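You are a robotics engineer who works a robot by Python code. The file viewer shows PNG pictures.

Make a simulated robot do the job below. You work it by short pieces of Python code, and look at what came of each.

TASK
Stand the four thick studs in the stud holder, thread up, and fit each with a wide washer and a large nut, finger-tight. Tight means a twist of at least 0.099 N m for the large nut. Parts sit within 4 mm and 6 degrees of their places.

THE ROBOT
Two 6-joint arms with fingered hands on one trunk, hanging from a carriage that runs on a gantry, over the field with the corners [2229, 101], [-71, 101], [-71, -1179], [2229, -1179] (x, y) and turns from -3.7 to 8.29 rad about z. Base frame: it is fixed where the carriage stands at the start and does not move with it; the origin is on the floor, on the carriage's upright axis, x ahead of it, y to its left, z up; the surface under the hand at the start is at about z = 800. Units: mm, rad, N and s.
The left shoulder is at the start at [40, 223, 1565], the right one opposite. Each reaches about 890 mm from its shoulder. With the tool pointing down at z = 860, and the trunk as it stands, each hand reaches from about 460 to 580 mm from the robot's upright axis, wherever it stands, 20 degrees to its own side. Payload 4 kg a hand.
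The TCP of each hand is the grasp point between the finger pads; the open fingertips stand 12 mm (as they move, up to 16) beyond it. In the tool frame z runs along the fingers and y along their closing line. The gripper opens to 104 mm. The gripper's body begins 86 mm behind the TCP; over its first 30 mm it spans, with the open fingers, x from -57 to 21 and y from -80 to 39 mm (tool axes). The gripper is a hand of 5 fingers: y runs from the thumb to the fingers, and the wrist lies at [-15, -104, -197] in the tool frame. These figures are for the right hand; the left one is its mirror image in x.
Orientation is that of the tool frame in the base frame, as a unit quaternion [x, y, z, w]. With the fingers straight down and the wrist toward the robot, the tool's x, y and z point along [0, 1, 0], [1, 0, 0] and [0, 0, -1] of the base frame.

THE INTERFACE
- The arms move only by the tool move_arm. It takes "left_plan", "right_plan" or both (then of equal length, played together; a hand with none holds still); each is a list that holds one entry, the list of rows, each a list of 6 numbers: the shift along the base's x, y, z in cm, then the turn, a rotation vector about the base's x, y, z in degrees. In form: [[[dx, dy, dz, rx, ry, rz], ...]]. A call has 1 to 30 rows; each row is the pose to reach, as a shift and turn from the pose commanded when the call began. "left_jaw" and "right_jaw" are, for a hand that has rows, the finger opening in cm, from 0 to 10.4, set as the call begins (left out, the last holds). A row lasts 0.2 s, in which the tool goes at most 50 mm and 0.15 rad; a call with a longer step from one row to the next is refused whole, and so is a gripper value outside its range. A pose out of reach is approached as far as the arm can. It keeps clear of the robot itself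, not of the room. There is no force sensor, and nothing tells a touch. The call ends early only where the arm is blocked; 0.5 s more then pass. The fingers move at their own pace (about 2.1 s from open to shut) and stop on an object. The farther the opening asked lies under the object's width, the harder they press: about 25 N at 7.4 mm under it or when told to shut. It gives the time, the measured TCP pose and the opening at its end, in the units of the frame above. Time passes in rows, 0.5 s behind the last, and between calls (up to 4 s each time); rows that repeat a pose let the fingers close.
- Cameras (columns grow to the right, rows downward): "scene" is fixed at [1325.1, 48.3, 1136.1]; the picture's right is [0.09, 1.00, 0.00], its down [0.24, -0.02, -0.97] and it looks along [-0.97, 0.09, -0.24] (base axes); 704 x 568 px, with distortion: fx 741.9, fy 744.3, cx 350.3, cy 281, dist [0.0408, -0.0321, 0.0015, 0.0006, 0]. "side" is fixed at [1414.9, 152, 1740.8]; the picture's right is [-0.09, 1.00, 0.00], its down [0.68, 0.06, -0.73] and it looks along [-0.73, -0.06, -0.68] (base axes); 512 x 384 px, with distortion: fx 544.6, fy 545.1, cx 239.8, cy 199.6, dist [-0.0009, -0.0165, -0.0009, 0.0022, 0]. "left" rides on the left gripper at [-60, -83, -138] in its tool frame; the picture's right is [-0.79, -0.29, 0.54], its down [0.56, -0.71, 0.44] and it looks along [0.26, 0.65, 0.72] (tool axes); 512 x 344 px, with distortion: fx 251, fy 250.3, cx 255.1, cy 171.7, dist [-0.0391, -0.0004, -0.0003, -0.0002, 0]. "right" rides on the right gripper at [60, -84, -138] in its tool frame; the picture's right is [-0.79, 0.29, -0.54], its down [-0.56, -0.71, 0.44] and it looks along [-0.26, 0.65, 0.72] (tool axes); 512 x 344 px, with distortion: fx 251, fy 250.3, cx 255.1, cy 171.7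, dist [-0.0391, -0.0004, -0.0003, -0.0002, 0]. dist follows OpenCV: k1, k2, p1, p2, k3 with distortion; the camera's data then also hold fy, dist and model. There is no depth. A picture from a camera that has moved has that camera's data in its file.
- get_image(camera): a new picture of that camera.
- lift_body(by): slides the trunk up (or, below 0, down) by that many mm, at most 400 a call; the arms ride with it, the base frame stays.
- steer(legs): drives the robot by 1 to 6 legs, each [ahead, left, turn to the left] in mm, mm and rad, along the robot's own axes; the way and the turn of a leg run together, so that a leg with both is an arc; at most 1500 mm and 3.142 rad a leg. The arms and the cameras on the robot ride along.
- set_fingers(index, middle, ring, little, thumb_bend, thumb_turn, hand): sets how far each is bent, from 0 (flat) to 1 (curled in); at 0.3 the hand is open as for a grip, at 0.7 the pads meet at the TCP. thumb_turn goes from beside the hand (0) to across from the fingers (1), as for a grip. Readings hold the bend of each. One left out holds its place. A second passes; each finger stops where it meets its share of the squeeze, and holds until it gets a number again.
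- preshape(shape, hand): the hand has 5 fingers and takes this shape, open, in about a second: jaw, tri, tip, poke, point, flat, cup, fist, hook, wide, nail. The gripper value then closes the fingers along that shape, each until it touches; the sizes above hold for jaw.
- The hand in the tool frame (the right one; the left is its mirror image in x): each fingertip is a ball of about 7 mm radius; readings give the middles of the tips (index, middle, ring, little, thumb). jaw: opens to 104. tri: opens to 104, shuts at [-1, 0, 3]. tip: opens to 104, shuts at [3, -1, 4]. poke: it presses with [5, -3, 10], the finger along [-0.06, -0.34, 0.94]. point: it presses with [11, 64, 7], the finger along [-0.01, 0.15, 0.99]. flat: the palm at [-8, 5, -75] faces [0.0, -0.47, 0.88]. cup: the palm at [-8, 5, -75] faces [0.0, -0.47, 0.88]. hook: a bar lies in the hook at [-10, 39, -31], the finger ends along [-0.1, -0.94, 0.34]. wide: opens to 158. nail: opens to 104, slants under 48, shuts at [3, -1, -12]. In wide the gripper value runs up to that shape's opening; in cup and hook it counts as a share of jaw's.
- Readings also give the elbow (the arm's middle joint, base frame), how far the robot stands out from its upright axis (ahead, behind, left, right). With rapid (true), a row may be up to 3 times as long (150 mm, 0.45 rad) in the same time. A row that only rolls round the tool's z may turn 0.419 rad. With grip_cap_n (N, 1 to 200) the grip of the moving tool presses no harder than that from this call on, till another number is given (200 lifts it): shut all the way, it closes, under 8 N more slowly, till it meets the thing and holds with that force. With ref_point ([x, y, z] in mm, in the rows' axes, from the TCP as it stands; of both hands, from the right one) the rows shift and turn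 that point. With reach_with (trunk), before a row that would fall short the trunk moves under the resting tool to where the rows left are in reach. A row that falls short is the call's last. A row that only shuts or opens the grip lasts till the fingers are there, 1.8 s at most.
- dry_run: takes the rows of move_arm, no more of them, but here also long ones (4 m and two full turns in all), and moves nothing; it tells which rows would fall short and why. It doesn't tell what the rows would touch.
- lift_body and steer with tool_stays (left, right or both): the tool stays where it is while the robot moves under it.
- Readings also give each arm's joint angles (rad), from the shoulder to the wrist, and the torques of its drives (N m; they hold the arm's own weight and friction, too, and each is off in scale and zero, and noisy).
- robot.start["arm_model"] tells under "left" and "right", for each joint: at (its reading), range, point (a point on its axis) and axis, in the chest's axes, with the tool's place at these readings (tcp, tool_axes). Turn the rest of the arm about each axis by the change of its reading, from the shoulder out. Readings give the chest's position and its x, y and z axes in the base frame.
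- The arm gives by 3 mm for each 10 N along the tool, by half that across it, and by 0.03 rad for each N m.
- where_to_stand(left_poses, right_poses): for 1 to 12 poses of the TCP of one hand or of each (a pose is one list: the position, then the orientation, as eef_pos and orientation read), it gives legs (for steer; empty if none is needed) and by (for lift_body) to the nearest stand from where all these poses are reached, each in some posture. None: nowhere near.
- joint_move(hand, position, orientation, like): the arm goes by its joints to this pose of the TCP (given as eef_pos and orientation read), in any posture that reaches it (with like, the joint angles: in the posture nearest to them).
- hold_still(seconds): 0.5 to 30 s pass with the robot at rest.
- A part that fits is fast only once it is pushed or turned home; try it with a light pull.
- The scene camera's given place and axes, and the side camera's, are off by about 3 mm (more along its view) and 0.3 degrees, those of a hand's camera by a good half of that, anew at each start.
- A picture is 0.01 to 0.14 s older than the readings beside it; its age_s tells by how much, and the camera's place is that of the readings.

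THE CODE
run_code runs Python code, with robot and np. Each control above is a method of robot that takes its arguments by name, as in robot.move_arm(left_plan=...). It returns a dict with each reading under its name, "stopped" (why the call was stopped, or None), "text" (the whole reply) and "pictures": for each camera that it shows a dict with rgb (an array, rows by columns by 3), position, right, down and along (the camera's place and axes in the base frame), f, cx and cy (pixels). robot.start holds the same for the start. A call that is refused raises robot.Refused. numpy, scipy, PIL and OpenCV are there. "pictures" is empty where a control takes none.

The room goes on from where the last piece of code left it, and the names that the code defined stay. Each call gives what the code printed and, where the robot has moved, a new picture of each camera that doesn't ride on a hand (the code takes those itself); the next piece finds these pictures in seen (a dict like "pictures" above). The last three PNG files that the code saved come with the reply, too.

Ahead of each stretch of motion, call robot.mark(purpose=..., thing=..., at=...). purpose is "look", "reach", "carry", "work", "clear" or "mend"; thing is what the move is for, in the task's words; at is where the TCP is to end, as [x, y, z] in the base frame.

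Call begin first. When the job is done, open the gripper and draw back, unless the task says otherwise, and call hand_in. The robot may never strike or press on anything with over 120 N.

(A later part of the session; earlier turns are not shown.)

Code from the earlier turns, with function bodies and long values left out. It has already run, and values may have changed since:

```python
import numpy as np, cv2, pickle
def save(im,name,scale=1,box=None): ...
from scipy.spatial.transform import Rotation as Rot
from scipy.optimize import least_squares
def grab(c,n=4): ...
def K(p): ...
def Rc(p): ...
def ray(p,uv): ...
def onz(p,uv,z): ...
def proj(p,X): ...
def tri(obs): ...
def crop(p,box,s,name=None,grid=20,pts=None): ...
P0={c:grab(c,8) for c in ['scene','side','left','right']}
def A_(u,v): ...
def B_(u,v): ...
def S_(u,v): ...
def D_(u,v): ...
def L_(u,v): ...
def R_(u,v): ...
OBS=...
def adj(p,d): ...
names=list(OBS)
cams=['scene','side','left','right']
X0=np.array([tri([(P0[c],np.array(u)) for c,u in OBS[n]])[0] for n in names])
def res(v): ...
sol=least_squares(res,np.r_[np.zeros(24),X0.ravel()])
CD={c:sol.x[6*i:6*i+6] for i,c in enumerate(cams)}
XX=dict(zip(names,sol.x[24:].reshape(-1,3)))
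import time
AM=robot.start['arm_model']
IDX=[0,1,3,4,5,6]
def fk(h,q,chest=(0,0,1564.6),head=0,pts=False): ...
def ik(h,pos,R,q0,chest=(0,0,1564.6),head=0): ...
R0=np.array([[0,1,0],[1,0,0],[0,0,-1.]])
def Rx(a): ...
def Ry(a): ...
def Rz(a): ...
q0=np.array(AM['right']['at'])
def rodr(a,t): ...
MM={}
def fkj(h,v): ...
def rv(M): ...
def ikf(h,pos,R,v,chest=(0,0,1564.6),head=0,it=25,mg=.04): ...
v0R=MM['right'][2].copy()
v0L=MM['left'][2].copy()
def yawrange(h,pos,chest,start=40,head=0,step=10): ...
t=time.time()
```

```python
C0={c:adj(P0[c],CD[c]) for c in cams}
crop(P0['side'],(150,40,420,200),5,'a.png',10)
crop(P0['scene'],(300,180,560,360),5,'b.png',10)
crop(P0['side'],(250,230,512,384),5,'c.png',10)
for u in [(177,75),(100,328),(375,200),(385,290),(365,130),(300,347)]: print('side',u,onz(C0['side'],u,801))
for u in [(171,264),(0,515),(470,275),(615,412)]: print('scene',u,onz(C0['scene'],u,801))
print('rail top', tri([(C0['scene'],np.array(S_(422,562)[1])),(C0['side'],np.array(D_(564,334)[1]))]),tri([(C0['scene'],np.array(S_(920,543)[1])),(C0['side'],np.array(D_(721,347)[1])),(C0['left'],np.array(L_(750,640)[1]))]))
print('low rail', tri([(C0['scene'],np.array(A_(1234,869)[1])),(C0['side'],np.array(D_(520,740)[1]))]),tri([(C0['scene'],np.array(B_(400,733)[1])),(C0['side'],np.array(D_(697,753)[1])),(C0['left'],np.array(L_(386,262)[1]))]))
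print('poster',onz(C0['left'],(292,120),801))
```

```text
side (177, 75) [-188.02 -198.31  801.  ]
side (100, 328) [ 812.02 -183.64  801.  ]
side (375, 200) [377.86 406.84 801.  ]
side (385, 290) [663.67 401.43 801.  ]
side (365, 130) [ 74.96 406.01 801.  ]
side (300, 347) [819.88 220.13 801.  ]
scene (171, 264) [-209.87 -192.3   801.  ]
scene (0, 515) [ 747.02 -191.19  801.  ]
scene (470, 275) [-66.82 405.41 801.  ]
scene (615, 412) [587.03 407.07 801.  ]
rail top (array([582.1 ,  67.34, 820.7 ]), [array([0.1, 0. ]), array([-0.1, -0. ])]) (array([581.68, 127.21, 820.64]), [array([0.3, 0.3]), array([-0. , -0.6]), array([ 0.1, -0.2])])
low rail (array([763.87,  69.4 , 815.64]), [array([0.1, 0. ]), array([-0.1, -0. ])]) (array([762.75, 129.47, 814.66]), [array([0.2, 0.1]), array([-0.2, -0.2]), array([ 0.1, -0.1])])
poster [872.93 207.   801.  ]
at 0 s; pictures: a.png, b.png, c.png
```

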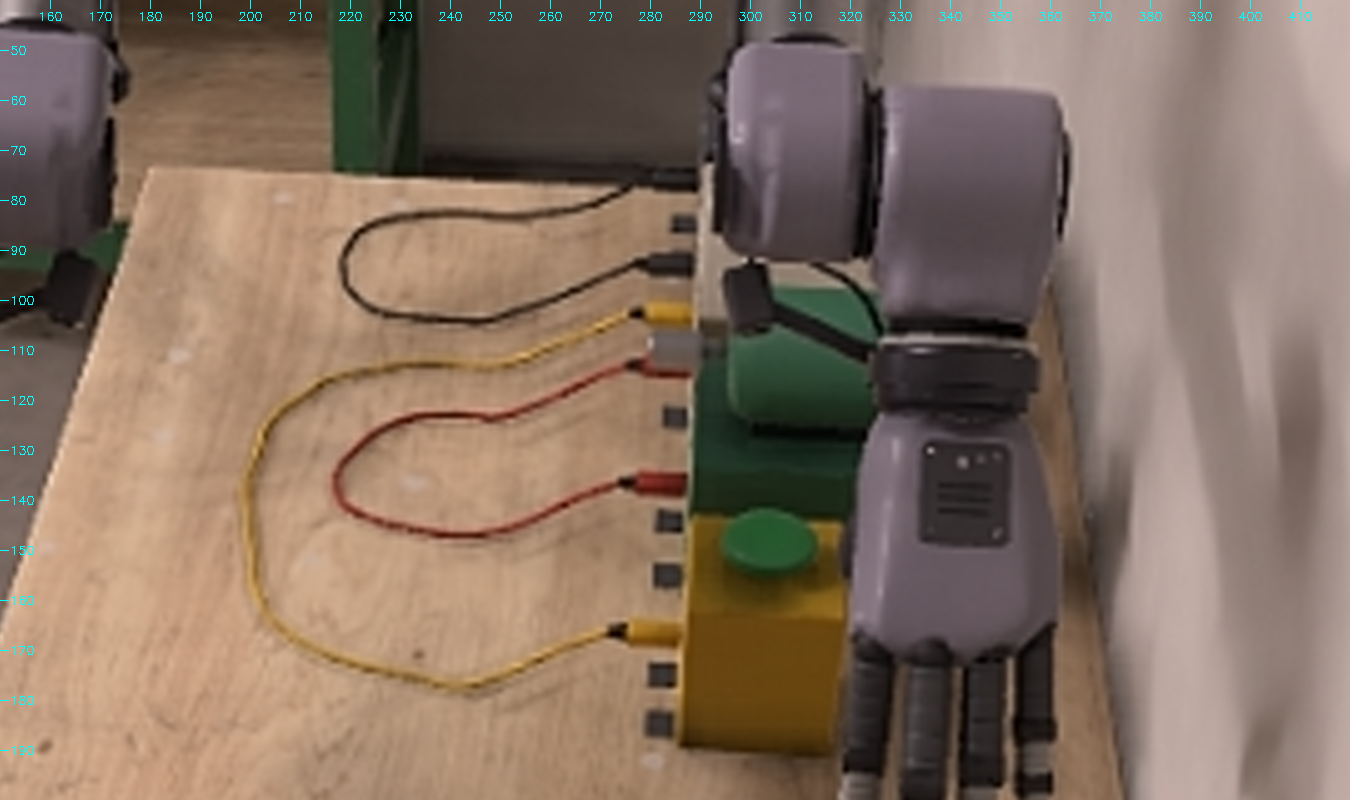

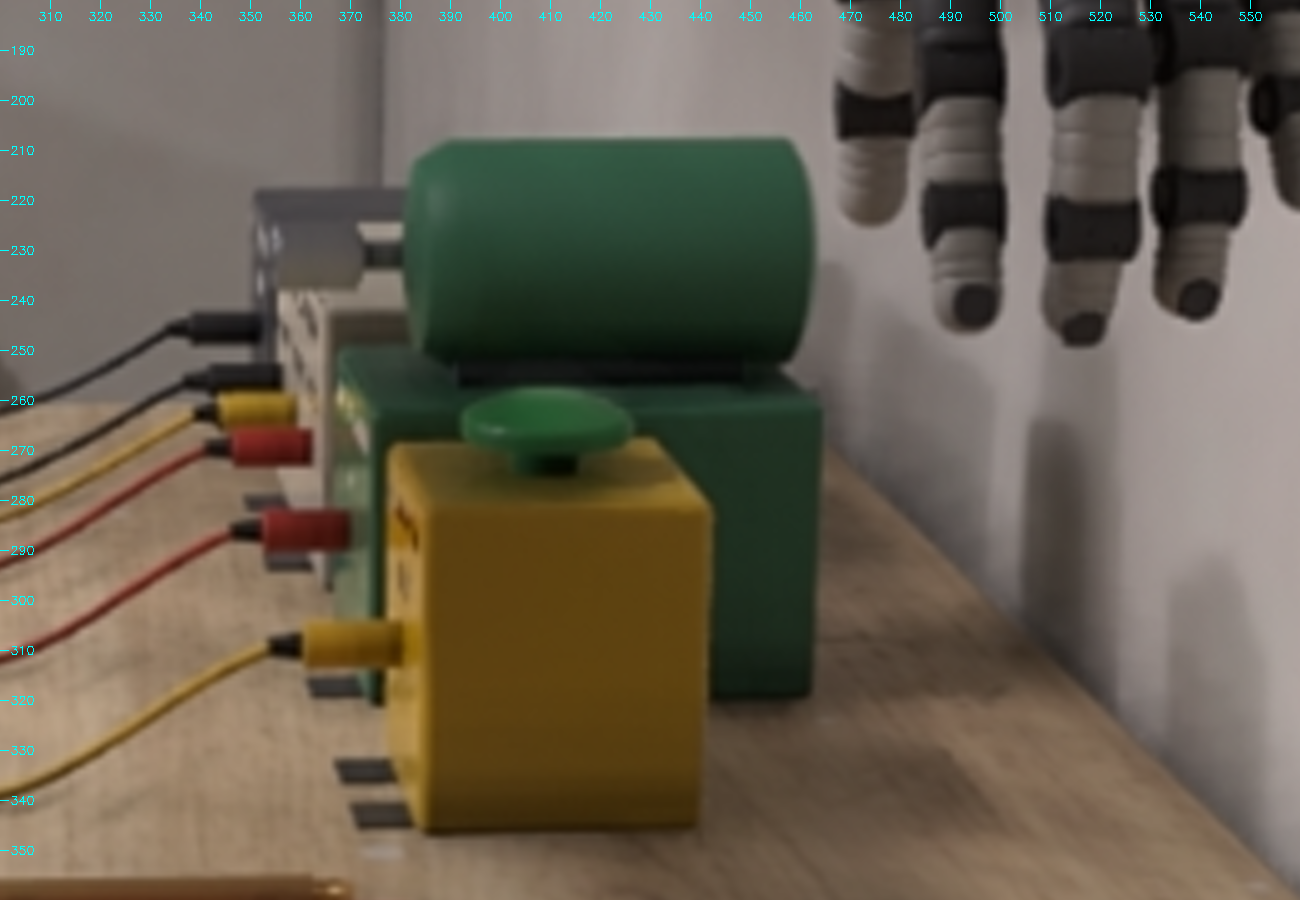

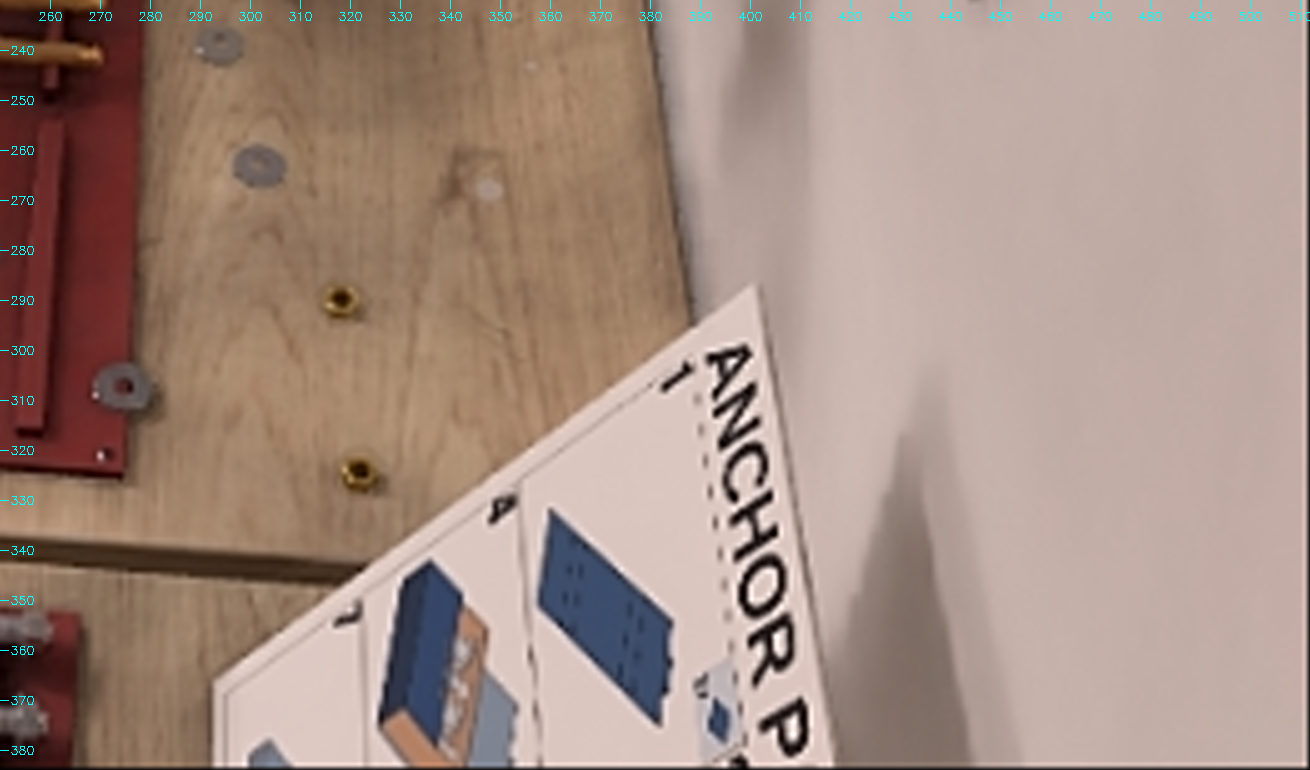

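```python
HX=[514,574,634,694]; SX=[459,494,529,564]
def follow(h,poses,v,chest,head,mg=.08):
    out=[]
    for p,R in poses:
        v,e=ikf(h,p,R,v,chest,head,40,mg)
        if e>1: return None
        out.append(v)
    return np.array(out)
def margin(h,V):
    rg=MM[h][3]; return np.minimum(V-rg[:,0],rg[:,1]-V).min()
def manip(h,V): return min(np.linalg.svd(fkj(h,v)[2])[1][-1] for v in V)
res_=[]
t=time.time()
for hd in (0,15,30,45,60,75,90):
  for cz in (1500,1425,1350):
    for cx in range(-50,451,100):
      for cy in range(-500,101,100):
        ch=np.array([cx,cy,cz]);V=[]
        for sx,hx in ((SX[0],HX[0]),(SX[3],HX[3])):
            poses=[((sx,112,900),R0),((sx,112,826),R0),((sx,112,900),R0)]
            for s in (.25,.5,.75,1): poses.append(((sx+(hx-sx)*s,112-192*s,900+30*s),Rx(85*s)@R0))
            poses.append(((hx,-80,870),Rx(85)@R0))
            W=follow('right',poses,v0R,ch,np.radians(hd))
            if W is None: V=None;break
            V+=list(W)
        if V is not None:
            V=np.array(V);res_.append((round(manip('right',V),1),round(margin('right',V),2),hd,cx,cy,cz))
print(time.time()-t,len(res_))
for r in sorted(res_,reverse=True)[:40]: print(r)
```

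```text
8.333737134933472 1
(np.float64(15.7), np.float64(0.16), 60, -50, -300, 1350)
at 0 s; pictures: none, as the robot has not moved
```

```python
res_=[]
t=time.time()
for hd in (30,45,60,75,90):
  for cz in (1425,1350,1275):
    for cx in range(-50,451,50):
      for cy in range(-500,1,50):
        ch=np.array([cx,cy,cz])
        Ws=[follow('right',[((sx,112,900),R0),((sx,112,826),R0),((sx,112,900),R0)],v0R,ch,np.radians(hd)) for sx in (SX[0],SX[3])]
        if Ws[0] is None or Ws[1] is None: continue
        for psi in (-30,-15,0,15):
          V=[]
          for W0,sx,hx in ((Ws[0],SX[0],HX[0]),(Ws[1],SX[3],HX[3])):
            poses=[]
            for s in (.25,.5,.75,1): poses.append(((sx+(hx-sx)*s,112-192*s,900+30*s),Rz(psi*s)@Rx(90*s)@R0))
            poses.append(((hx,-80,875),Rz(psi)@Rx(90)@R0))
            W=follow('right',poses,W0[-1],ch,np.radians(hd))
            if W is None: V=None;break
            V+=list(W)+list(W0)
          if V is not None:
            V=np.array(V);res_.append((round(float(manip('right',V)),1),round(float(margin('right',V)),2),hd,cx,cy,cz,psi))
print(time.time()-t,len(res_))
for r in sorted(res_,reverse=True)[:40]: print(r)
```

```text
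37.26277041435242 1
(15.1, 0.15, 60, -50, -250, 1275, 15)
at 0 s; pictures: none, as the robot has not moved
```

```python
rng=np.random.default_rng(0)
def allik(h,p,R,ch=(0,0,1564.6),hd=0,n=20):
    rg=MM[h][3];S=[]
    for i in range(n):
        v,e=ikf(h,p,R,rng.uniform(rg[:,0],rg[:,1]),ch,hd,60)
        if e<1 and not any(np.abs(v-s).max()<.05 for s in S): S.append(v)
    return S
for hd,ch in ((60,(100,-300,1400)),(90,(300,-420,1400)),(30,(50,-50,1400))):
    print(hd,ch)
    for p,R in [((459,112,826),R0),((564,112,826),R0),((514,-80,875),Rx(90)@R0),((694,-80,875),Rx(90)@R0),((514,-80,875),Rz(-30)@Rx(90)@R0),((694,-80,875),Rz(-30)@Rx(90)@R0),((600,0,900),Rx(45)@R0)]:
        print(p,[np.round(s,2).tolist() for s in allik('right',p,R,np.array(ch),np.radians(hd))])
print(MM['right'][3].T)
```

```text
60 (100, -300, 1400)
(459, 112, 826) [[0.33, -0.31, 1.19, 2.23, 1.3, -1.88]]
(564, 112, 826) [[0.51, -0.26, 0.66, -0.94, -1.09, 1.56], [0.48, -0.11, 1.02, 2.44, 1.24, -1.91]]
(514, -80, 875) [[-0.38, -0.06, 1.36, 0.18, 0.6, 1.37]]
(694, -80, 875) [[-0.07, 0.24, 0.98, 0.23, 0.64, 1.63]]
(514, -80, 875) [[-0.32, -0.26, 1.42, 0.78, 0.82, 0.68], [-0.3, -0.07, 1.09, -2.37, -0.99, -2.15]]
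(694, -80, 875) [[-0.05, 0.22, 0.86, -2.22, -0.85, -2.02], [-0.09, 0.1, 1.27, 1.19, 0.71, 0.62]]
(600, 0, 900) [[-0.15, -0.03, 1.64, -0.47, -0.59, 1.57]]
90 (300, -420, 1400)
(459, 112, 826) [[0.54, -0.35, 0.58, -0.94, -1.43, 2.06], [0.49, -0.22, 0.98, 2.31, 1.57, -1.42]]
(564, 112, 826) [[0.46, -0.19, 0.78, -0.83, -1.4, 1.87], [0.43, -0.03, 1.11, 2.47, 1.56, -1.54]]
(514, -80, 875) [[-0.42, -0.14, 1.15, -2.46, -1.05, -2.11]]
(694, -80, 875) [[-0.47, 0.09, 1.54, 1.09, 0.79, 0.74], [-0.44, 0.23, 1.16, -2.19, -0.95, -1.99]]
(514, -80, 875) [[-0.17, -0.32, 0.82, -2.12, -1.53, -2.27]]
(694, -80, 875) [[-0.29, -0.07, 1.47, 1.34, 1.21, 0.42], [-0.25, -0.0, 1.03, -1.86, -1.29, -2.31]]
(600, 0, 900) [[-0.32, -0.19, 1.69, -1.12, -0.83, 2.29], [-0.33, 0.07, 2.03, 2.43, 1.08, -1.1]]
30 (50, -50, 1400)
(459, 112, 826) []
(564, 112, 826) []
(514, -80, 875) [[-0.29, 0.43, 1.24, 2.79, -0.79, -0.89], [-0.27, 0.2, 1.06, -0.44, 0.91, 2.05]]
(694, -80, 875) []
(514, -80, 875) [[-0.39, 0.23, 1.26, -2.82, -0.7, -1.61], [-0.4, -0.04, 1.37, 0.18, 0.61, 1.38]]
(694, -80, 875) [[0.06, 0.13, 0.91, 0.2, 0.6, 1.53]]
(600, 0, 900) [[-0.12, 0.38, 1.53, -2.33, 0.5, -2.64], [-0.14, 0.08, 1.77, 0.36, -0.69, 0.69]]
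[[-1.15 -0.4   0.03 -2.86 -2.01 -3.  ]
 [ 2.97  2.57  2.51  2.86  2.01  3.  ]]
at 0 s; pictures: none, as the robot has not moved
```

```python
res_=[]
t=time.time()
vF=np.array([0.48,-0.11,1.02,2.44,1.24,-1.91])
aa=10
for hd in (45,60,75,90):
  for cz in (1475,1425,1375):
    for cx in range(-50,451,50):
      for cy in range(-500,-99,50):
        ch=np.array([cx,cy,cz]); Rp=Rx(-aa)@R0
        Ws=[follow('right',[((sx,112,900),Rp),((sx,112,826),Rp),((sx,112,900),Rp)],vF,ch,np.radians(hd)) for sx in (SX[0],SX[3])]
        if Ws[0] is None or Ws[1] is None: continue
        for psi in (-30,-15,0):
          V=[]
          for W0,sx,hx in ((Ws[0],SX[0],HX[0]),(Ws[1],SX[3],HX[3])):
            poses=[]
            for s in (.25,.5,.75,1): poses.append(((sx+(hx-sx)*s,112-192*s,900+30*s),Rz(psi*s)@Rx(90*s)@Rp))
            poses.append(((hx,-80,875),Rz(psi)@Rx(90)@Rp))
            W=follow('right',poses,W0[-1],ch,np.radians(hd))
            if W is None: V=None;break
            V+=list(W)+list(W0)
          if V is not None:
            V=np.array(V);res_.append((round(float(manip('right',V)),1),round(float(margin('right',V)),2),hd,cx,cy,cz,psi))
print(time.time()-t,len(res_))
for r in sorted(res_,reverse=True)[:25]: print(r)
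print()
for r in sorted(res_,key=lambda r:-r[1])[:15]: print(r)
```

```text
16.83666491508484 16
(58.0, 0.1, 75, 150, -300, 1425, -30)
(51.2, 0.1, 75, 150, -250, 1475, -30)
(49.3, 0.15, 75, 150, -300, 1475, -30)
(47.9, 0.08, 90, 250, -350, 1425, 0)
(46.0, 0.09, 75, 150, -350, 1425, -30)
(45.7, 0.14, 90, 250, -350, 1475, 0)
(42.1, 0.1, 75, 200, -300, 1475, -15)
(41.9, 0.13, 90, 250, -300, 1475, 0)
(41.8, 0.11, 90, 250, -400, 1425, 0)
(38.9, 0.1, 75, 150, -300, 1475, -15)
(38.8, 0.08, 75, 200, -250, 1475, -15)
(37.0, 0.12, 90, 250, -250, 1475, 0)
(34.9, 0.08, 90, 250, -200, 1475, 0)
(33.5, 0.08, 75, 200, -250, 1475, 0)
(32.8, 0.1, 75, 200, -300, 1475, 0)
(25.9, 0.09, 60, 100, -250, 1475, -30)

(49.3, 0.15, 75, 150, -300, 1475, -30)
(45.7, 0.14, 90, 250, -350, 1475, 0)
(41.9, 0.13, 90, 250, -300, 1475, 0)
(37.0, 0.12, 90, 250, -250, 1475, 0)
(41.8, 0.11, 90, 250, -400, 1425, 0)
(38.9, 0.1, 75, 150, -300, 1475, -15)
(51.2, 0.1, 75, 150, -250, 1475, -30)
(42.1, 0.1, 75, 200, -300, 1475, -15)
(32.8, 0.1, 75, 200, -300, 1475, 0)
(58.0, 0.1, 75, 150, -300, 1425, -30)
(25.9, 0.09, 60, 100, -250, 1475, -30)
(46.0, 0.09, 75, 150, -350, 1425, -30)
(38.8, 0.08, 75, 200, -250, 1475, -15)
(33.5, 0.08, 75, 200, -250, 1475, 0)
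(34.9, 0.08, 90, 250, -200, 1475, 0)
at 0 s; pictures: none, as the robot has not moved
```

```python
parts=[XX[n][:2] for n in ['W1','W2','W3','W4','N1','N2','N3','N4']]
res2=[]
t=time.time()
for hd in (-60,-45,-30,-15,0):
  for cz in (1575,1525,1475,1425):
    for sx in range(150,451,50):
      for sy in range(-150,151,50):
        c=np.array([sx,sy,0])-Rz(hd)@np.array([40,223,0]); ch=np.array([c[0],c[1],cz])
        if ch[0]<-71 or ch[1]>101: continue
        ok=True
        for p in [parts[7],parts[3],parts[5]]:
            if not any(ikf('left',(p[0],p[1],800),Rz(y)@R0,v0L,ch,np.radians(hd),40,.08)[1]<1 for y in (0,-30,30,-60)): ok=False;break
        if not ok: continue
        yr=[yawrange('left',(hx,-80,905),ch,hd-40,np.radians(hd),15) for hx in (HX[0],HX[3])]
        if any(y is None for y in yr): continue
        res2.append((min(y[1]-y[0] for y in yr),hd,np.round(ch).tolist(),yr))
print(time.time()-t,len(res2))
for r in sorted(res2,reverse=True)[:25]: print(r)
```

```text
29.582382917404175 248
(300, -60, [187.0, -77.0, 1525.0], [[-205, 95], [-205, 110]])
(285, -45, [164.0, -79.0, 1525.0], [[-175, 110], [-205, 125]])
(285, -60, [187.0, 73.0, 1575.0], [[-220, 95], [-175, 110]])
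(285, -60, [187.0, -27.0, 1525.0], [[-190, 95], [-205, 110]])
(285, -60, [137.0, 73.0, 1525.0], [[-190, 95], [-175, 110]])
(285, -60, [137.0, 23.0, 1525.0], [[-190, 95], [-205, 110]])
(285, -60, [137.0, -27.0, 1525.0], [[-190, 95], [-205, 110]])
(270, -30, [204.0, -273.0, 1475.0], [[-160, 110], [-160, 110]])
(270, -45, [164.0, -129.0, 1475.0], [[-175, 95], [-175, 95]])
(270, -45, [164.0, -179.0, 1475.0], [[-175, 95], [-175, 95]])
(270, -45, [114.0, -129.0, 1475.0], [[-175, 95], [-175, 110]])
(270, -60, [187.0, -77.0, 1475.0], [[-190, 80], [-190, 80]])
(270, -60, [137.0, -27.0, 1475.0], [[-190, 80], [-190, 80]])
(270, -60, [137.0, -77.0, 1475.0], [[-190, 80], [-190, 80]])
(270, -60, [87.0, -77.0, 1475.0], [[-190, 80], [-190, 95]])
(255, 0, [410.0, -373.0, 1475.0], [[-145, 155], [-115, 140]])
(255, 0, [360.0, -373.0, 1475.0], [[-130, 140], [-115, 140]])
(255, -15, [304.0, -355.0, 1475.0], [[-160, 125], [-145, 110]])
(255, -15, [254.0, -305.0, 1475.0], [[-145, 125], [-130, 125]])
(255, -30, [254.0, -273.0, 1475.0], [[-160, 110], [-160, 95]])
(255, -30, [204.0, -223.0, 1475.0], [[-160, 110], [-145, 110]])
(255, -30, [154.0, -173.0, 1475.0], [[-145, 110], [-160, 125]])
(255, -45, [214.0, -179.0, 1475.0], [[-175, 95], [-175, 80]])
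(255, -45, [114.0, -29.0, 1525.0], [[-175, 110], [-145, 110]])
(255, -45, [114.0, -29.0, 1475.0], [[-160, 95], [-205, 125]])
at 0 s; pictures: none, as the robot has not moved
```

```python
res3=[]
t=time.time()
for hd in (45,60,75,90,105):
  for cz in (1575,1525,1475):
    for sx in range(200,501,50):
      for sy in range(-250,101,50):
        c=np.array([sx,sy,0])-Rz(hd)@np.array([40,-223,0]); ch=np.array([c[0],c[1],cz])
        if ch[0]<-71 or ch[1]>101: continue
        ok=True
        for p in [parts[7],parts[3],parts[6]]:
            if not any(ikf('right',(p[0],p[1],800),Rz(y)@R0,v0R,ch,np.radians(hd),40,.06)[1]<1 for y in (60,30,90,0)): ok=False;break
        if not ok: continue
        yr=[yawrange('right',(hx,-80,905),ch,hd+20,np.radians(hd),15) for hx in (HX[0],HX[3])]
        if any(y is None for y in yr): continue
        res3.append((min(y[1]-y[0] for y in yr),hd,np.round(ch).tolist(),yr))
print(time.time()-t,len(res3))
for r in sorted(res3,reverse=True)[:25]: print(r)
```

```text
19.01473569869995 31
(270, 60, [187.0, -73.0, 1475.0], [[-85, 185], [-70, 200]])
(255, 45, [214.0, 29.0, 1475.0], [[-100, 185], [-85, 170]])
(255, 45, [164.0, 29.0, 1475.0], [[-100, 185], [-85, 170]])
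(165, 60, [237.0, -73.0, 1475.0], [[20, 185], [-70, 200]])
(165, 45, [264.0, 79.0, 1525.0], [[50, 215], [-115, 200]])
(165, 45, [214.0, -21.0, 1475.0], [[5, 170], [-85, 170]])
(150, 75, [274.0, -31.0, 1575.0], [[80, 230], [-10, 230]])
(150, 60, [287.0, 77.0, 1575.0], [[65, 215], [-25, 215]])
(150, 60, [287.0, -23.0, 1525.0], [[65, 215], [65, 215]])
(150, 60, [287.0, -73.0, 1525.0], [[65, 215], [-100, 200]])
(150, 60, [237.0, -23.0, 1525.0], [[65, 215], [80, 230]])
(150, 45, [314.0, 79.0, 1575.0], [[50, 200], [50, 200]])
(150, 45, [264.0, 29.0, 1525.0], [[50, 200], [-115, 185]])
(150, 45, [214.0, 79.0, 1525.0], [[50, 200], [-115, 200]])
(135, 75, [274.0, -131.0, 1525.0], [[80, 215], [80, 230]])
(135, 75, [274.0, -131.0, 1475.0], [[65, 200], [-55, 215]])
(135, 75, [224.0, 19.0, 1575.0], [[-55, 230], [95, 230]])
(135, 60, [287.0, 27.0, 1575.0], [[65, 215], [80, 215]])
(135, 60, [237.0, 77.0, 1575.0], [[80, 215], [5, 215]])
(135, 60, [187.0, 27.0, 1525.0], [[80, 230], [80, 215]])
(135, 45, [264.0, 29.0, 1475.0], [[35, 170], [-85, 185]])
(120, 75, [274.0, -181.0, 1475.0], [[80, 200], [-55, 215]])
(120, 60, [287.0, -73.0, 1475.0], [[65, 185], [-70, 200]])
(0, 90, [277.0, -240.0, 1475.0], [[65, 215], [110, 110]])
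(0, 75, [274.0, -81.0, 1525.0], [[80, 230], [95, 95]])
at 0 s; pictures: none, as the robot has not moved
```

```python
from scipy.optimize import minimize
def evalA(x,verbose=False,v00=vF):
    hd,cx,cy,cz,psi=x; ch=np.array([cx,cy,cz]); Rp=Rx(-aa)@R0; V=[]
    for sx,hx in ((SX[0],HX[0]),(SX[3],HX[3])):
        poses=[((sx,112,890),Rp),((sx,112,826),Rp),((sx,112,880),Rp)]
        for s in (.25,.5,.75,1): poses.append(((sx+(hx-sx)*s,112-192*s,880+45*s),Rz(psi*s)@Rx(90*s)@Rp))
        poses.append(((hx,-80,872),Rz(psi)@Rx(90)@Rp))
        W=follow('right',poses,v00,ch,np.radians(hd),.0)
        if W is None: return 1
        V+=list(W)
    V=np.array(V)
    if verbose: print(V,margin('right',V),manip('right',V))
    return -min(margin('right',V),manip('right',V)/250)
for x0 in ([90,250,-350,1475,0],[75,150,-300,1475,-30],[82,200,-320,1470,-15]):
    x0=np.array(x0,float)
    s=minimize(evalA,x0,method='Nelder-Mead',options=dict(maxfev=250,initial_simplex=np.vstack([x0,x0+np.diag([5,20,20,20,5])])))
    print(s.x,s.fun)
evalA(s.x,True)
```

```text
[  89.46  247.03 -346.75 1481.95    3.57] -0.174678595315729
[  72.55  141.42 -291.09 1479.21  -27.35] -0.1749782652241619
[  80.81  194.28 -300.45 1489.07  -12.84] -0.17257771832714958
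[[ 0.24 -0.19  1.29  2.3   1.61 -1.74]
 [ 0.35 -0.16  0.92  2.33  1.43 -1.54]
 [ 0.25 -0.18  1.24  2.31  1.59 -1.71]
 [-0.13 -0.16  1.7   2.34  1.32 -1.54]
 [-0.42 -0.13  1.87  2.26  0.95 -1.15]
 [-0.59 -0.17  1.84  1.73  0.65 -0.41]
 [-0.59 -0.23  1.54  0.88  0.82  0.64]
 [-0.45 -0.19  1.21  0.82  0.96  0.79]
 [ 0.27  0.04  1.26  2.52  1.58 -1.79]
 [ 0.37  0.03  0.91  2.49  1.37 -1.64]
 [ 0.28  0.04  1.22  2.51  1.55 -1.77]
 [-0.06  0.19  1.63  2.69  1.33 -1.51]
 [-0.34  0.33  1.78  2.65  1.01 -1.04]
 [-0.52  0.34  1.76  2.18  0.75 -0.34]
 [-0.53  0.24  1.52  1.38  0.78  0.59]
 [-0.37  0.17  1.17  1.12  0.83  0.86]] 0.17257786717682627 43.14442958178739
at 0 s; pictures: none, as the robot has not moved
```

```python
evalA([90,247,-347,1482,0],True)
print(ikf('left',(500,220,1075),R0,v0L))
print(ikf('left',(470,220,1075),Ry(-15)@R0,v0L))
th=np.pi/2
def Vm(th): return np.array([[np.sin(th),-(1-np.cos(th))],[1-np.cos(th),np.sin(th)]])/th if abs(th)>1e-6 else np.eye(2)
al=np.linalg.solve(Vm(th),[245,-347]);print(al)
for s in np.linspace(0,1,9):
    c=Vm(th*s)@al*s; H=Rz(90*s)[:2,:2]
    print(round(s,2),c,'Lhand',c+H@[500,220],'Rhand',c+H@[459,-212])
Rp=Rx(-aa)@R0
vA,e=ikf('right',(459,112,890),Rp,vF,np.array([247,-347,1482]),np.pi/2);print(vA,e)
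for s in np.linspace(0,1,11):
    p,R,_,ps=fkj('right',v0R+(vA-v0R)*s);print(p+[0,0,1564.6],R[:,2])
r=robot.dry_run(left_plan=[[[-9,-3.5,6.6,0,0,0]]]);print(r['text'])
```

```text
[[ 0.32 -0.14  1.2   2.37  1.7  -1.61]
 [ 0.44 -0.11  0.8   2.4   1.5  -1.41]
 [ 0.33 -0.13  1.15  2.38  1.68 -1.58]
 [-0.08 -0.15  1.68  2.34  1.41 -1.47]
 [-0.4  -0.15  1.88  2.24  0.99 -1.14]
 [-0.6  -0.19  1.87  1.74  0.64 -0.44]
 [-0.62 -0.25  1.57  0.8   0.77  0.68]
 [-0.48 -0.21  1.25  0.75  0.92  0.82]
 [ 0.3   0.08  1.24  2.57  1.67 -1.68]
 [ 0.4   0.07  0.88  2.55  1.45 -1.54]
 [ 0.31  0.08  1.2   2.57  1.64 -1.66]
 [-0.08  0.21  1.66  2.69  1.42 -1.43]
 [-0.39  0.34  1.84  2.63  1.06 -1.  ]
 [-0.6   0.35  1.83  2.16  0.76 -0.31]
 [-0.63  0.24  1.57  1.28  0.77  0.68]
 [-0.47  0.17  1.23  1.04  0.82  0.93]] 0.15415818132125392 44.99181739441982
(array([ 0.06, -0.16,  1.76, -0.15, -1.17, -0.03]), np.float64(0.04463698915384331))
(array([-0.17, -0.19,  1.9 , -0.12, -0.81, -0.08]), np.float64(0.0012938910550157239))
[ -80.11 -464.96]
0.0 [-0. -0.] Lhand [500. 220.] Rhand [ 459. -212.]
0.12 [ -4.26 -58.73] Lhand [443.21 254.59] Rhand [ 487.28 -177.11]
0.25 [   3.01 -117.16] Lhand [380.76 277.44] Rhand [ 508.2  -137.37]
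0.38 [  21.55 -173.04] Lhand [315.06 287.66] Rhand [520.98 -94.31]
0.5 [  50.63 -224.24] Lhand [248.62 284.88] Rhand [525.1  -49.59]
0.62 [  89.15 -268.78] Lhand [184.01 269.18] Rhand [520.42  -4.92]
0.75 [ 135.61 -304.95] Lhand [123.7  241.18] Rhand [507.12  37.98]
0.88 [ 188.23 -331.36] Lhand [ 70.01 201.95] Rhand [485.71  77.46]
1.0 [ 245. -347.] Lhand [ 25. 153.] Rhand [457. 112.]
[ 0.32 -0.14  1.2   2.37  1.7  -1.61] 0.008557893454845
[ 607.1 -139.2 1009. ] [ 0.  0. -1.]
[ 644.69 -106.26 1029.45] [ 0.23  0.17 -0.96]
[ 677.4   -94.61 1064.34] [ 0.47  0.28 -0.84]
[ 700.99 -108.27 1101.98] [ 0.68  0.28 -0.68]
[ 711.3  -144.49 1129.71] [ 0.83  0.17 -0.54]
[ 705.2  -193.91 1137.54] [ 0.88 -0.01 -0.47]
[ 681.42 -242.67 1121.26] [ 0.83 -0.22 -0.51]
[ 640.96 -276.17 1084.24] [ 0.68 -0.36 -0.64]
[ 587.03 -283.33 1037.03] [ 0.44 -0.37 -0.82]
[ 524.47 -260.28  994.71] [ 0.14 -0.24 -0.96]
[ 459.  -212.   972.6] [-0.17  0.   -0.98]
every row is in reach
left fingertips at the last pose, as now bent (base frame): [[559.0, 209.0, 1072.0], [560.0, 230.0, 1071.0], [560.0, 251.0, 1075.0], [556.0, 275.0, 1093.0], [442.0, 220.0, 1073.0]]
at 0 s; pictures: scene, side
```

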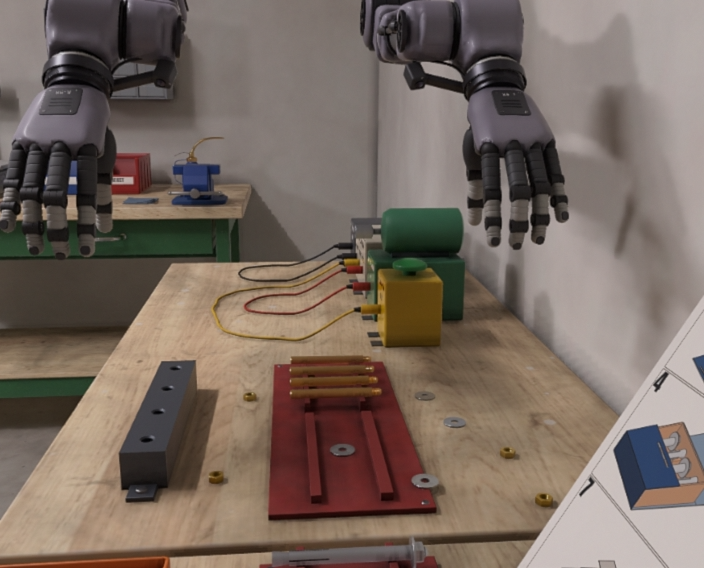

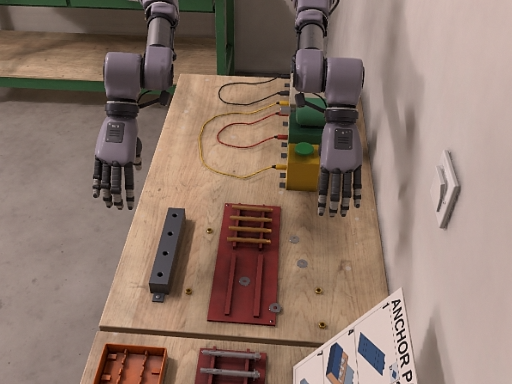

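```python
LAST=dict(robot.start)
CMD={'left':[np.array([591.,254.8,1009.]),R0.copy()],'right':[np.array([607.1,-139.4,1009.]),R0.copy()]}
LOG=[]
def meas(h,r=None):
    r=r or LAST
    return np.array(r[h+'_eef_pos'],float),Rot.from_quat(r[h+'_orientation']).as_matrix()
def upd(r,h=None,quiet=False):
    global LAST
    LAST=r; LOG.append({k:v for k,v in r.items() if k!='pictures'})
    if r['stopped']: print('STOPPED',r['stopped'])
    if h and not quiet: show(h)
    return r
def show(h):
    p,R=meas(h); r=LAST
    print('t',r['t'],h,'pos',p,'err',p-CMD[h][0],'roterr',np.degrees(rv(R@CMD[h][1].T)),'w',r[h+'_gripper_width'],'q',r[h+'_joint angles'],'chest',r['chest position'])
def rows_for(h,poses):
    p0,Rr=CMD[h]; rows=[]; prev=np.zeros(3)
    for p,R in poses:
        w=Rot.from_matrix(R@Rr.T).as_rotvec(); n=np.linalg.norm(w)
        if n>1e-6:
            alt=w*(n-2*np.pi)/n
            if np.linalg.norm(alt-prev)<np.linalg.norm(w-prev): w=alt
        prev=w
        rows.append([float(x) for x in np.r_[(np.array(p)-p0)/10,np.degrees(w)]])
    return rows
def play(h,poses,jaw=None,quiet=False,**kw):
    a={h+'_plan':[rows_for(h,poses)]}
    if jaw is not None: a[h+'_jaw']=jaw/10
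    r=robot.move_arm(**a,**kw)
    CMD[h]=[np.array(poses[-1][0],float),poses[-1][1].copy()]
    return upd(r,h,quiet)
def dry(h,poses):
    r=robot.dry_run(**{h+'_plan':[rows_for(h,poses)]}); return r['text']
def slerp(Ra,Rb,s): return Rot.from_rotvec(Rot.from_matrix(Rb@Ra.T).as_rotvec()*s).as_matrix()@Ra
def line(a,b,step=35,astep=.12,n=None):
    d=np.linalg.norm(np.array(b[0])-a[0]); an=np.linalg.norm(Rot.from_matrix(b[1]@a[1].T).as_rotvec())
    n=n or max(1,int(np.ceil(max(d/step,an/astep))))
    return [(np.array(a[0])+(np.array(b[0])-a[0])*s,slerp(a[1],b[1],s)) for s in np.arange(1,n+1)/n]
def quat(R): return Rot.from_matrix(R).as_quat().tolist()
robot.mark(purpose='clear',thing='left hand, out of the way of the wall and devices',at=[490,200,1085])
play('left',line(CMD['left'],(np.array([490,200,1085.]),R0)))
robot.mark(purpose='reach',thing='first thick stud',at=[459,112,826])
Rj=Rz(-90)@Rp
r=robot.joint_move(hand='right',position=[459,-212,973],orientation=quat(Rj),like=[float(x) for x in np.insert(vA,2,0)])
CMD['right']=[np.array([459,-212,973.]),Rj]; upd(r,'right')
r=robot.preshape(shape='tri',hand='right'); upd(r,'right'); print(r['text'])
```

```text
t 1.3 left pos [ 501.4  206.4 1075.8] err [11.4  6.4 -9.2] roterr [ 0.08 -0.08  0.  ] w 103.9 q [0.068, -0.201, 0.0, 1.742, -0.183, -1.159, -0.037] chest [-0.3, 0.4, 1564.6]
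t 5.2 right pos [ 458.6 -212.3  973.5] err [-0.4 -0.3  0.5] roterr [-0.12 -0.02 -0.1 ] w 104.0 q [0.318, -0.136, 0.0, 1.21, 2.367, 1.705, -1.611] chest [-0.4, 0.4, 1564.6]
t 6.1 right pos [ 458.5 -212.3  973.4] err [-0.5 -0.3  0.4] roterr [-0.12 -0.13 -0.1 ] w 103.9 q [0.316, -0.138, 0.0, 1.21, 2.365, 1.703, -1.611] chest [-0.4, 0.3, 1564.6]
t: 6.1
left_eef_pos: [501.1, 206.2, 1075.3]
left_orientation: [0.707, 0.707, 0.0, 0.0]
left_gripper_width: 103.9
left_shape: jaw
left_bend: [0.3, 0.3, 0.3, 0.3, 0.3, 0.98]
left_fingertips: [[-10.6, 57.6, 2.8], [10.3, 59.3, 3.9], [31.1, 59.3, 0.0], [55.3, 55.1, -18.1], [0.3, -58.8, 2.0]]
left_joint angles: [0.068, -0.199, 0.0, 1.742, -0.182, -1.161, -0.037]
left_joint torques: [8.93, -0.62, -1.2, 6.71, -0.76, 0.72, -0.17]
left_elbow: [93.4, 154.2, 1228.7]
right_eef_pos: [458.5, -212.3, 973.4]
right_orientation: [0.996, -0.001, -0.086, 0.001]
right_gripper_width: 103.9
right_shape: tri
right_bend: [0.3, 0.3, 0.91, 0.93, 0.3, 0.98]
right_fingertips: [[11.3, 57.6, 3.4], [-10.2, 59.1, 3.2], [-25.3, -7.0, -49.3], [-42.5, -9.3, -57.1], [0.1, -58.5, 1.8]]
right_joint angles: [0.316, -0.138, 0.0, 1.21, 2.365, 1.703, -1.611]
right_joint torques: [15.62, -2.69, -0.34, 8.97, 0.06, 0.3, 0.2]
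right_elbow: [174.2, -175.2, 1253.2]
trunk travel left (down, up): [-738.0, 62.0]
robot x, y, heading: [1.9, -0.0, 0.0]
stands out: [579.0, 94.0, 288.0, 288.0]
chest position: [-0.4, 0.3, 1564.6]
chest axes: [[1.0, 0.0, 0.0], [0.0, 1.0, 0.0], [0.0, 0.0, 1.0]]
at 6 s; pictures: scene, side
```

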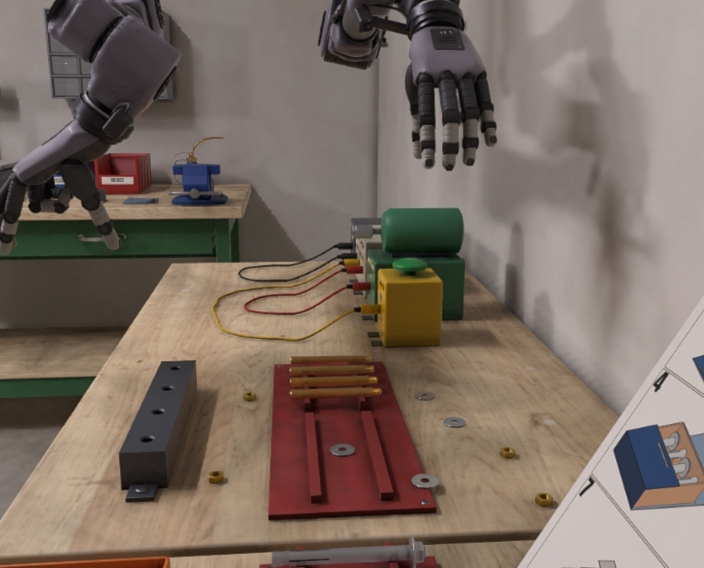

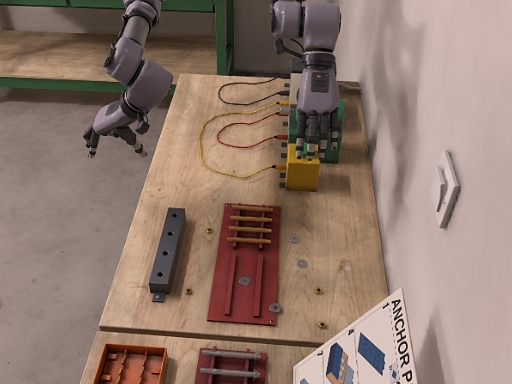

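```python
print(LOG[0]['text'][:600])
robot.mark(purpose='reach',thing='first thick stud',at=[459,112,826])
r=robot.steer(legs=[[float(al[0]),float(al[1]),float(np.pi/2)]]); upd(r); print(r['text'])
```

```text
t: 1.3
left_eef_pos: [501.4, 206.4, 1075.8]
left_orientation: [0.707, 0.707, 0.001, 0.0]
left_gripper_width: 103.9
left_shape: jaw
left_bend: [0.3, 0.3, 0.3, 0.3, 0.3, 0.98]
left_fingertips: [[-10.6, 57.6, 2.8], [10.3, 59.3, 3.9], [31.1, 59.3, 0.0], [55.3, 55.1, -18.1], [0.3, -58.8, 2.0]]
left_joint angles: [0.068, -0.201, 0.0, 1.742, -0.183, -1.159, -0.037]
left_joint torques: [9.75, -0.46, -1.13, 7.16, -0.68, 0.63, -0.18]
left_elbow: [93.4, 154.2, 1228.7]
left hand out of reach, approached as far as the arm can: row 4 (row 4: the arm would meet the robot's body; short by 17.0 mm and 0.0 rad)
t: 10.4
left_eef_pos: [36.7, 158.8, 1073.9]
left_orientation: [0.002, 1.0, 0.0, 0.0]
left_gripper_width: 103.9
left_shape: jaw
left_bend: [0.3, 0.3, 0.3, 0.3, 0.3, 0.98]
left_fingertips: [[-10.6, 57.6, 2.8], [10.3, 59.3, 3.9], [31.1, 59.3, 0.0], [55.3, 55.1, -18.1], [0.3, -58.8, 2.0]]
left_joint angles: [0.068, -0.199, 0.0, 1.742, -0.182, -1.161, -0.037]
left_joint torques: [9.58, -1.19, -1.11, 6.95, -0.77, 0.65, -0.17]
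left_elbow: [86.3, -251.8, 1231.5]
right_eef_pos: [456.4, 112.2, 973.3]
right_orientation: [0.706, 0.703, -0.061, 0.061]
right_gripper_width: 103.9
right_shape: tri
right_bend: [0.3, 0.3, 0.95, 0.96, 0.3, 0.98]
right_fingertips: [[11.3, 57.6, 3.4], [-10.2, 59.1, 3.2], [-25.8, -6.7, -55.3], [-42.2, -9.9, -61.7], [0.0, -59.7, 2.3]]
right_joint angles: [0.316, -0.138, 0.0, 1.21, 2.365, 1.703, -1.611]
right_joint torques: [15.03, -2.31, -0.34, 8.85, 0.06, 0.26, 0.2]
right_elbow: [417.4, -175.2, 1249.4]
trunk travel left (down, up): [-738.0, 62.0]
robot x, y, heading: [241.6, -349.3, 1.564]
stands out: [579.0, 94.0, 288.0, 288.0]
chest position: [241.4, -345.7, 1563.3]
chest axes: [[0.0053, 1.0, -0.0001], [-1.0, 0.0053, 0.0], [0.0, 0.0001, 1.0]]
cut short: leg 1
at 10 s; pictures: scene, side
```

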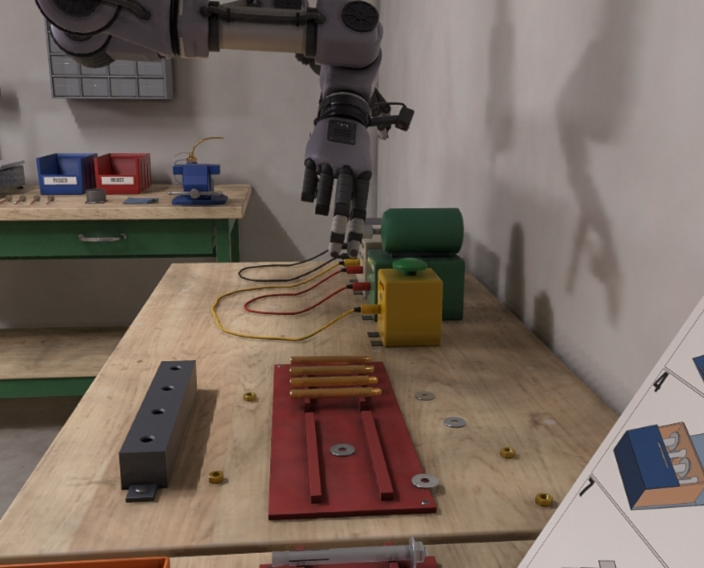

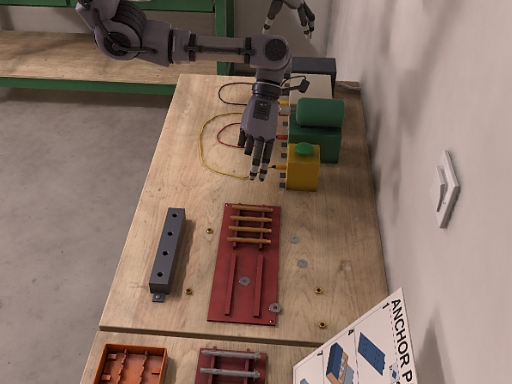

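```python
def resync(h):
    p,R=meas(h); CMD[h]=[p,R]
resync('right');resync('left')
def carry(sx,hx,psi=0,dz=0):
    poses=[((sx,112,826+dz),Rp),((sx,112,880+dz),Rp)]
    for s in (.25,.5,.75,1): poses.append(((sx+(hx-sx)*s,112-192*s,880+dz+50*s),Rz(psi*s)@Rx(90*s)@Rp))
    poses.append(((hx,-80,872+dz),Rz(psi)@Rx(90)@Rp))
    return [(np.array(p,float),R) for p,R in poses]
for i in range(4):
    print(i,dry('right',carry(SX[i],HX[i],0,81)))
```

```text
0 right hand would fall short: row 6, 7 (row 6: the arm would meet the robot's body; short by 41.0 mm and 0.314 rad; another posture of the arm reaches the last pose; with reach_with the robot looks for a place from which the rows are in reach)
right fingertips at the last pose, as now bent (base frame): [[572.0, -75.0, 963.0], [573.0, -78.0, 942.0], [507.0, -139.0, 937.0], [504.0, -148.0, 922.0], [454.0, -78.0, 952.0]]
1 every row is in reach
right fingertips at the last pose, as now bent (base frame): [[632.0, -75.0, 963.0], [633.0, -78.0, 942.0], [567.0, -139.0, 937.0], [564.0, -148.0, 922.0], [514.0, -78.0, 952.0]]
2 every row is in reach
right fingertips at the last pose, as now bent (base frame): [[692.0, -75.0, 963.0], [693.0, -78.0, 942.0], [627.0, -139.0, 937.0], [624.0, -148.0, 922.0], [574.0, -78.0, 952.0]]
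3 every row is in reach
right fingertips at the last pose, as now bent (base frame): [[752.0, -75.0, 963.0], [753.0, -78.0, 942.0], [687.0, -139.0, 937.0], [684.0, -148.0, 922.0], [634.0, -78.0, 952.0]]
at 10 s; pictures: scene, side
```

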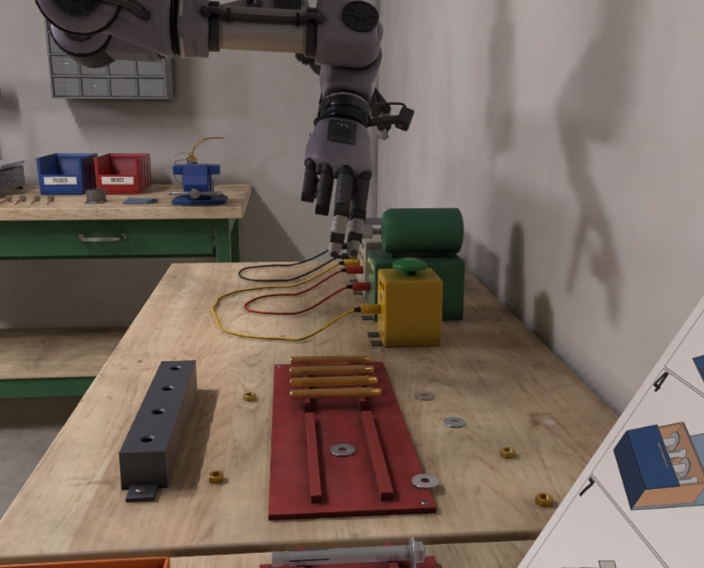

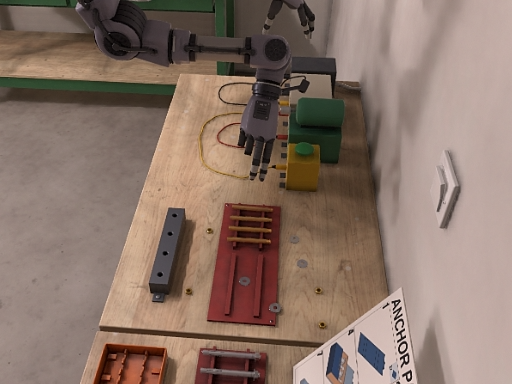

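```python
for psi in (10,15,20,25,30):
    print(psi,dry('right',carry(SX[0],HX[0],psi,81)).split('\n')[0])
    W=follow('right',carry(SX[0],HX[0],psi,81),vA,np.array(LAST['chest position']),1.5655,0.0); print(W[-3:] if W is not None else None)
```

```text
10 every row is in reach
[[-0.64 -0.09  1.9   1.85  0.54 -0.51]
 [-0.66 -0.17  1.58  0.65  0.67  0.84]
 [-0.51 -0.14  1.24  0.57  0.84  0.98]]
15 every row is in reach
[[-0.65 -0.04  1.91  1.9   0.49 -0.53]
 [-0.67 -0.13  1.57  0.55  0.64  0.95]
 [-0.52 -0.11  1.22  0.48  0.82  1.07]]
20 every row is in reach
[[-0.66  0.01  1.91  1.94  0.45 -0.56]
 [-0.67 -0.09  1.54  0.43  0.62  1.06]
 [-0.52 -0.08  1.19  0.37  0.81  1.17]]
25 every row is in reach
[[-0.66  0.05  1.91  1.99  0.4  -0.58]
 [-0.67 -0.05  1.52  0.32  0.62  1.19]
 [-0.52 -0.04  1.16  0.27  0.81  1.26]]
30 right hand would fall short: row 6 (row 6: the arm can't take that pose from this posture; short by 31.0 mm and 0.244 rad; another posture of the arm reaches the last pose; with reach_with the robot looks for a place from which the rows are in reach)
[[-0.67  0.1   1.91  2.04  0.36 -0.61]
 [-0.67 -0.01  1.48  0.2   0.63  1.31]
 [-0.51 -0.01  1.13  0.16  0.82  1.36]]
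at 10 s; pictures: scene, side
```

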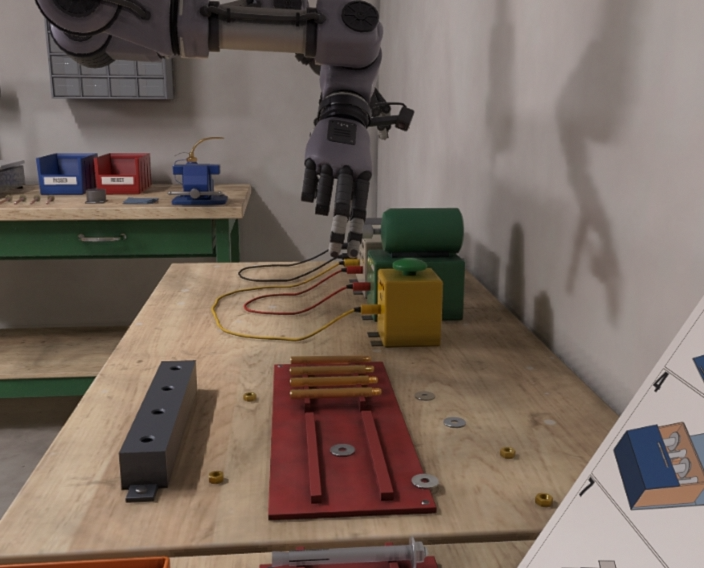

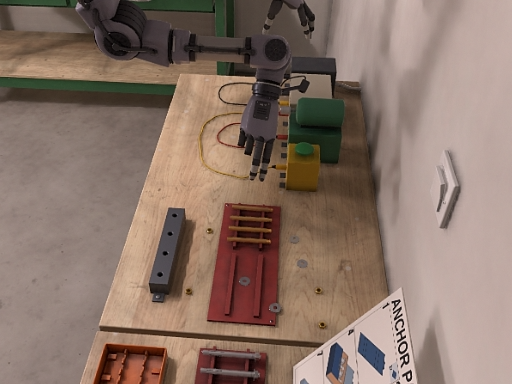

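```python
PR1=grab('right',4)
r=robot.lift_body(by=-81); upd(r); resync('right'); resync('left'); show('right')
PR2=grab('right',4)
play('right',line(CMD['right'],(np.array([459,112,856.]),Rp),n=7),jaw=20)
print(LAST['right_fingertips'])
PR3=grab('right',4); PS=grab('scene',4)
crop(PR2,(0,0,512,344),2,'a.png',40,pts=proj(PR2,[XX[n] for n in names]))
crop(PR3,(0,0,512,344),2.5,'b.png',40,pts=proj(PR3,[XX[n] for n in names]))
crop(PS,(260,260,420,420),6,'c.png',20)
```

```text
t 11.9 right pos [457.5 112.9 893.2] err [0. 0. 0.] roterr [0. 0. 0.] w 103.9 q [0.316, -0.138, 0.0, 1.211, 2.365, 1.705, -1.613] chest [242.6, -344.7, 1482.1]
t 13.8 right pos [457.  111.4 853.8] err [-2.  -0.6 -2.2] roterr [ 0.02 -0.1  -0.24] w 21.1 q [0.367, -0.122, 0.0, 1.012, 2.389, 1.595, -1.508] chest [242.6, -344.9, 1482.1]
[[7.6, 16.5, 4.8], [-9.7, 15.5, 2.9], [-25.7, -7.5, -56.3], [-42.2, -9.9, -61.7], [-0.3, -18.5, 2.7]]
at 14 s; pictures: scene, side, a.png, b.png, c.png
```

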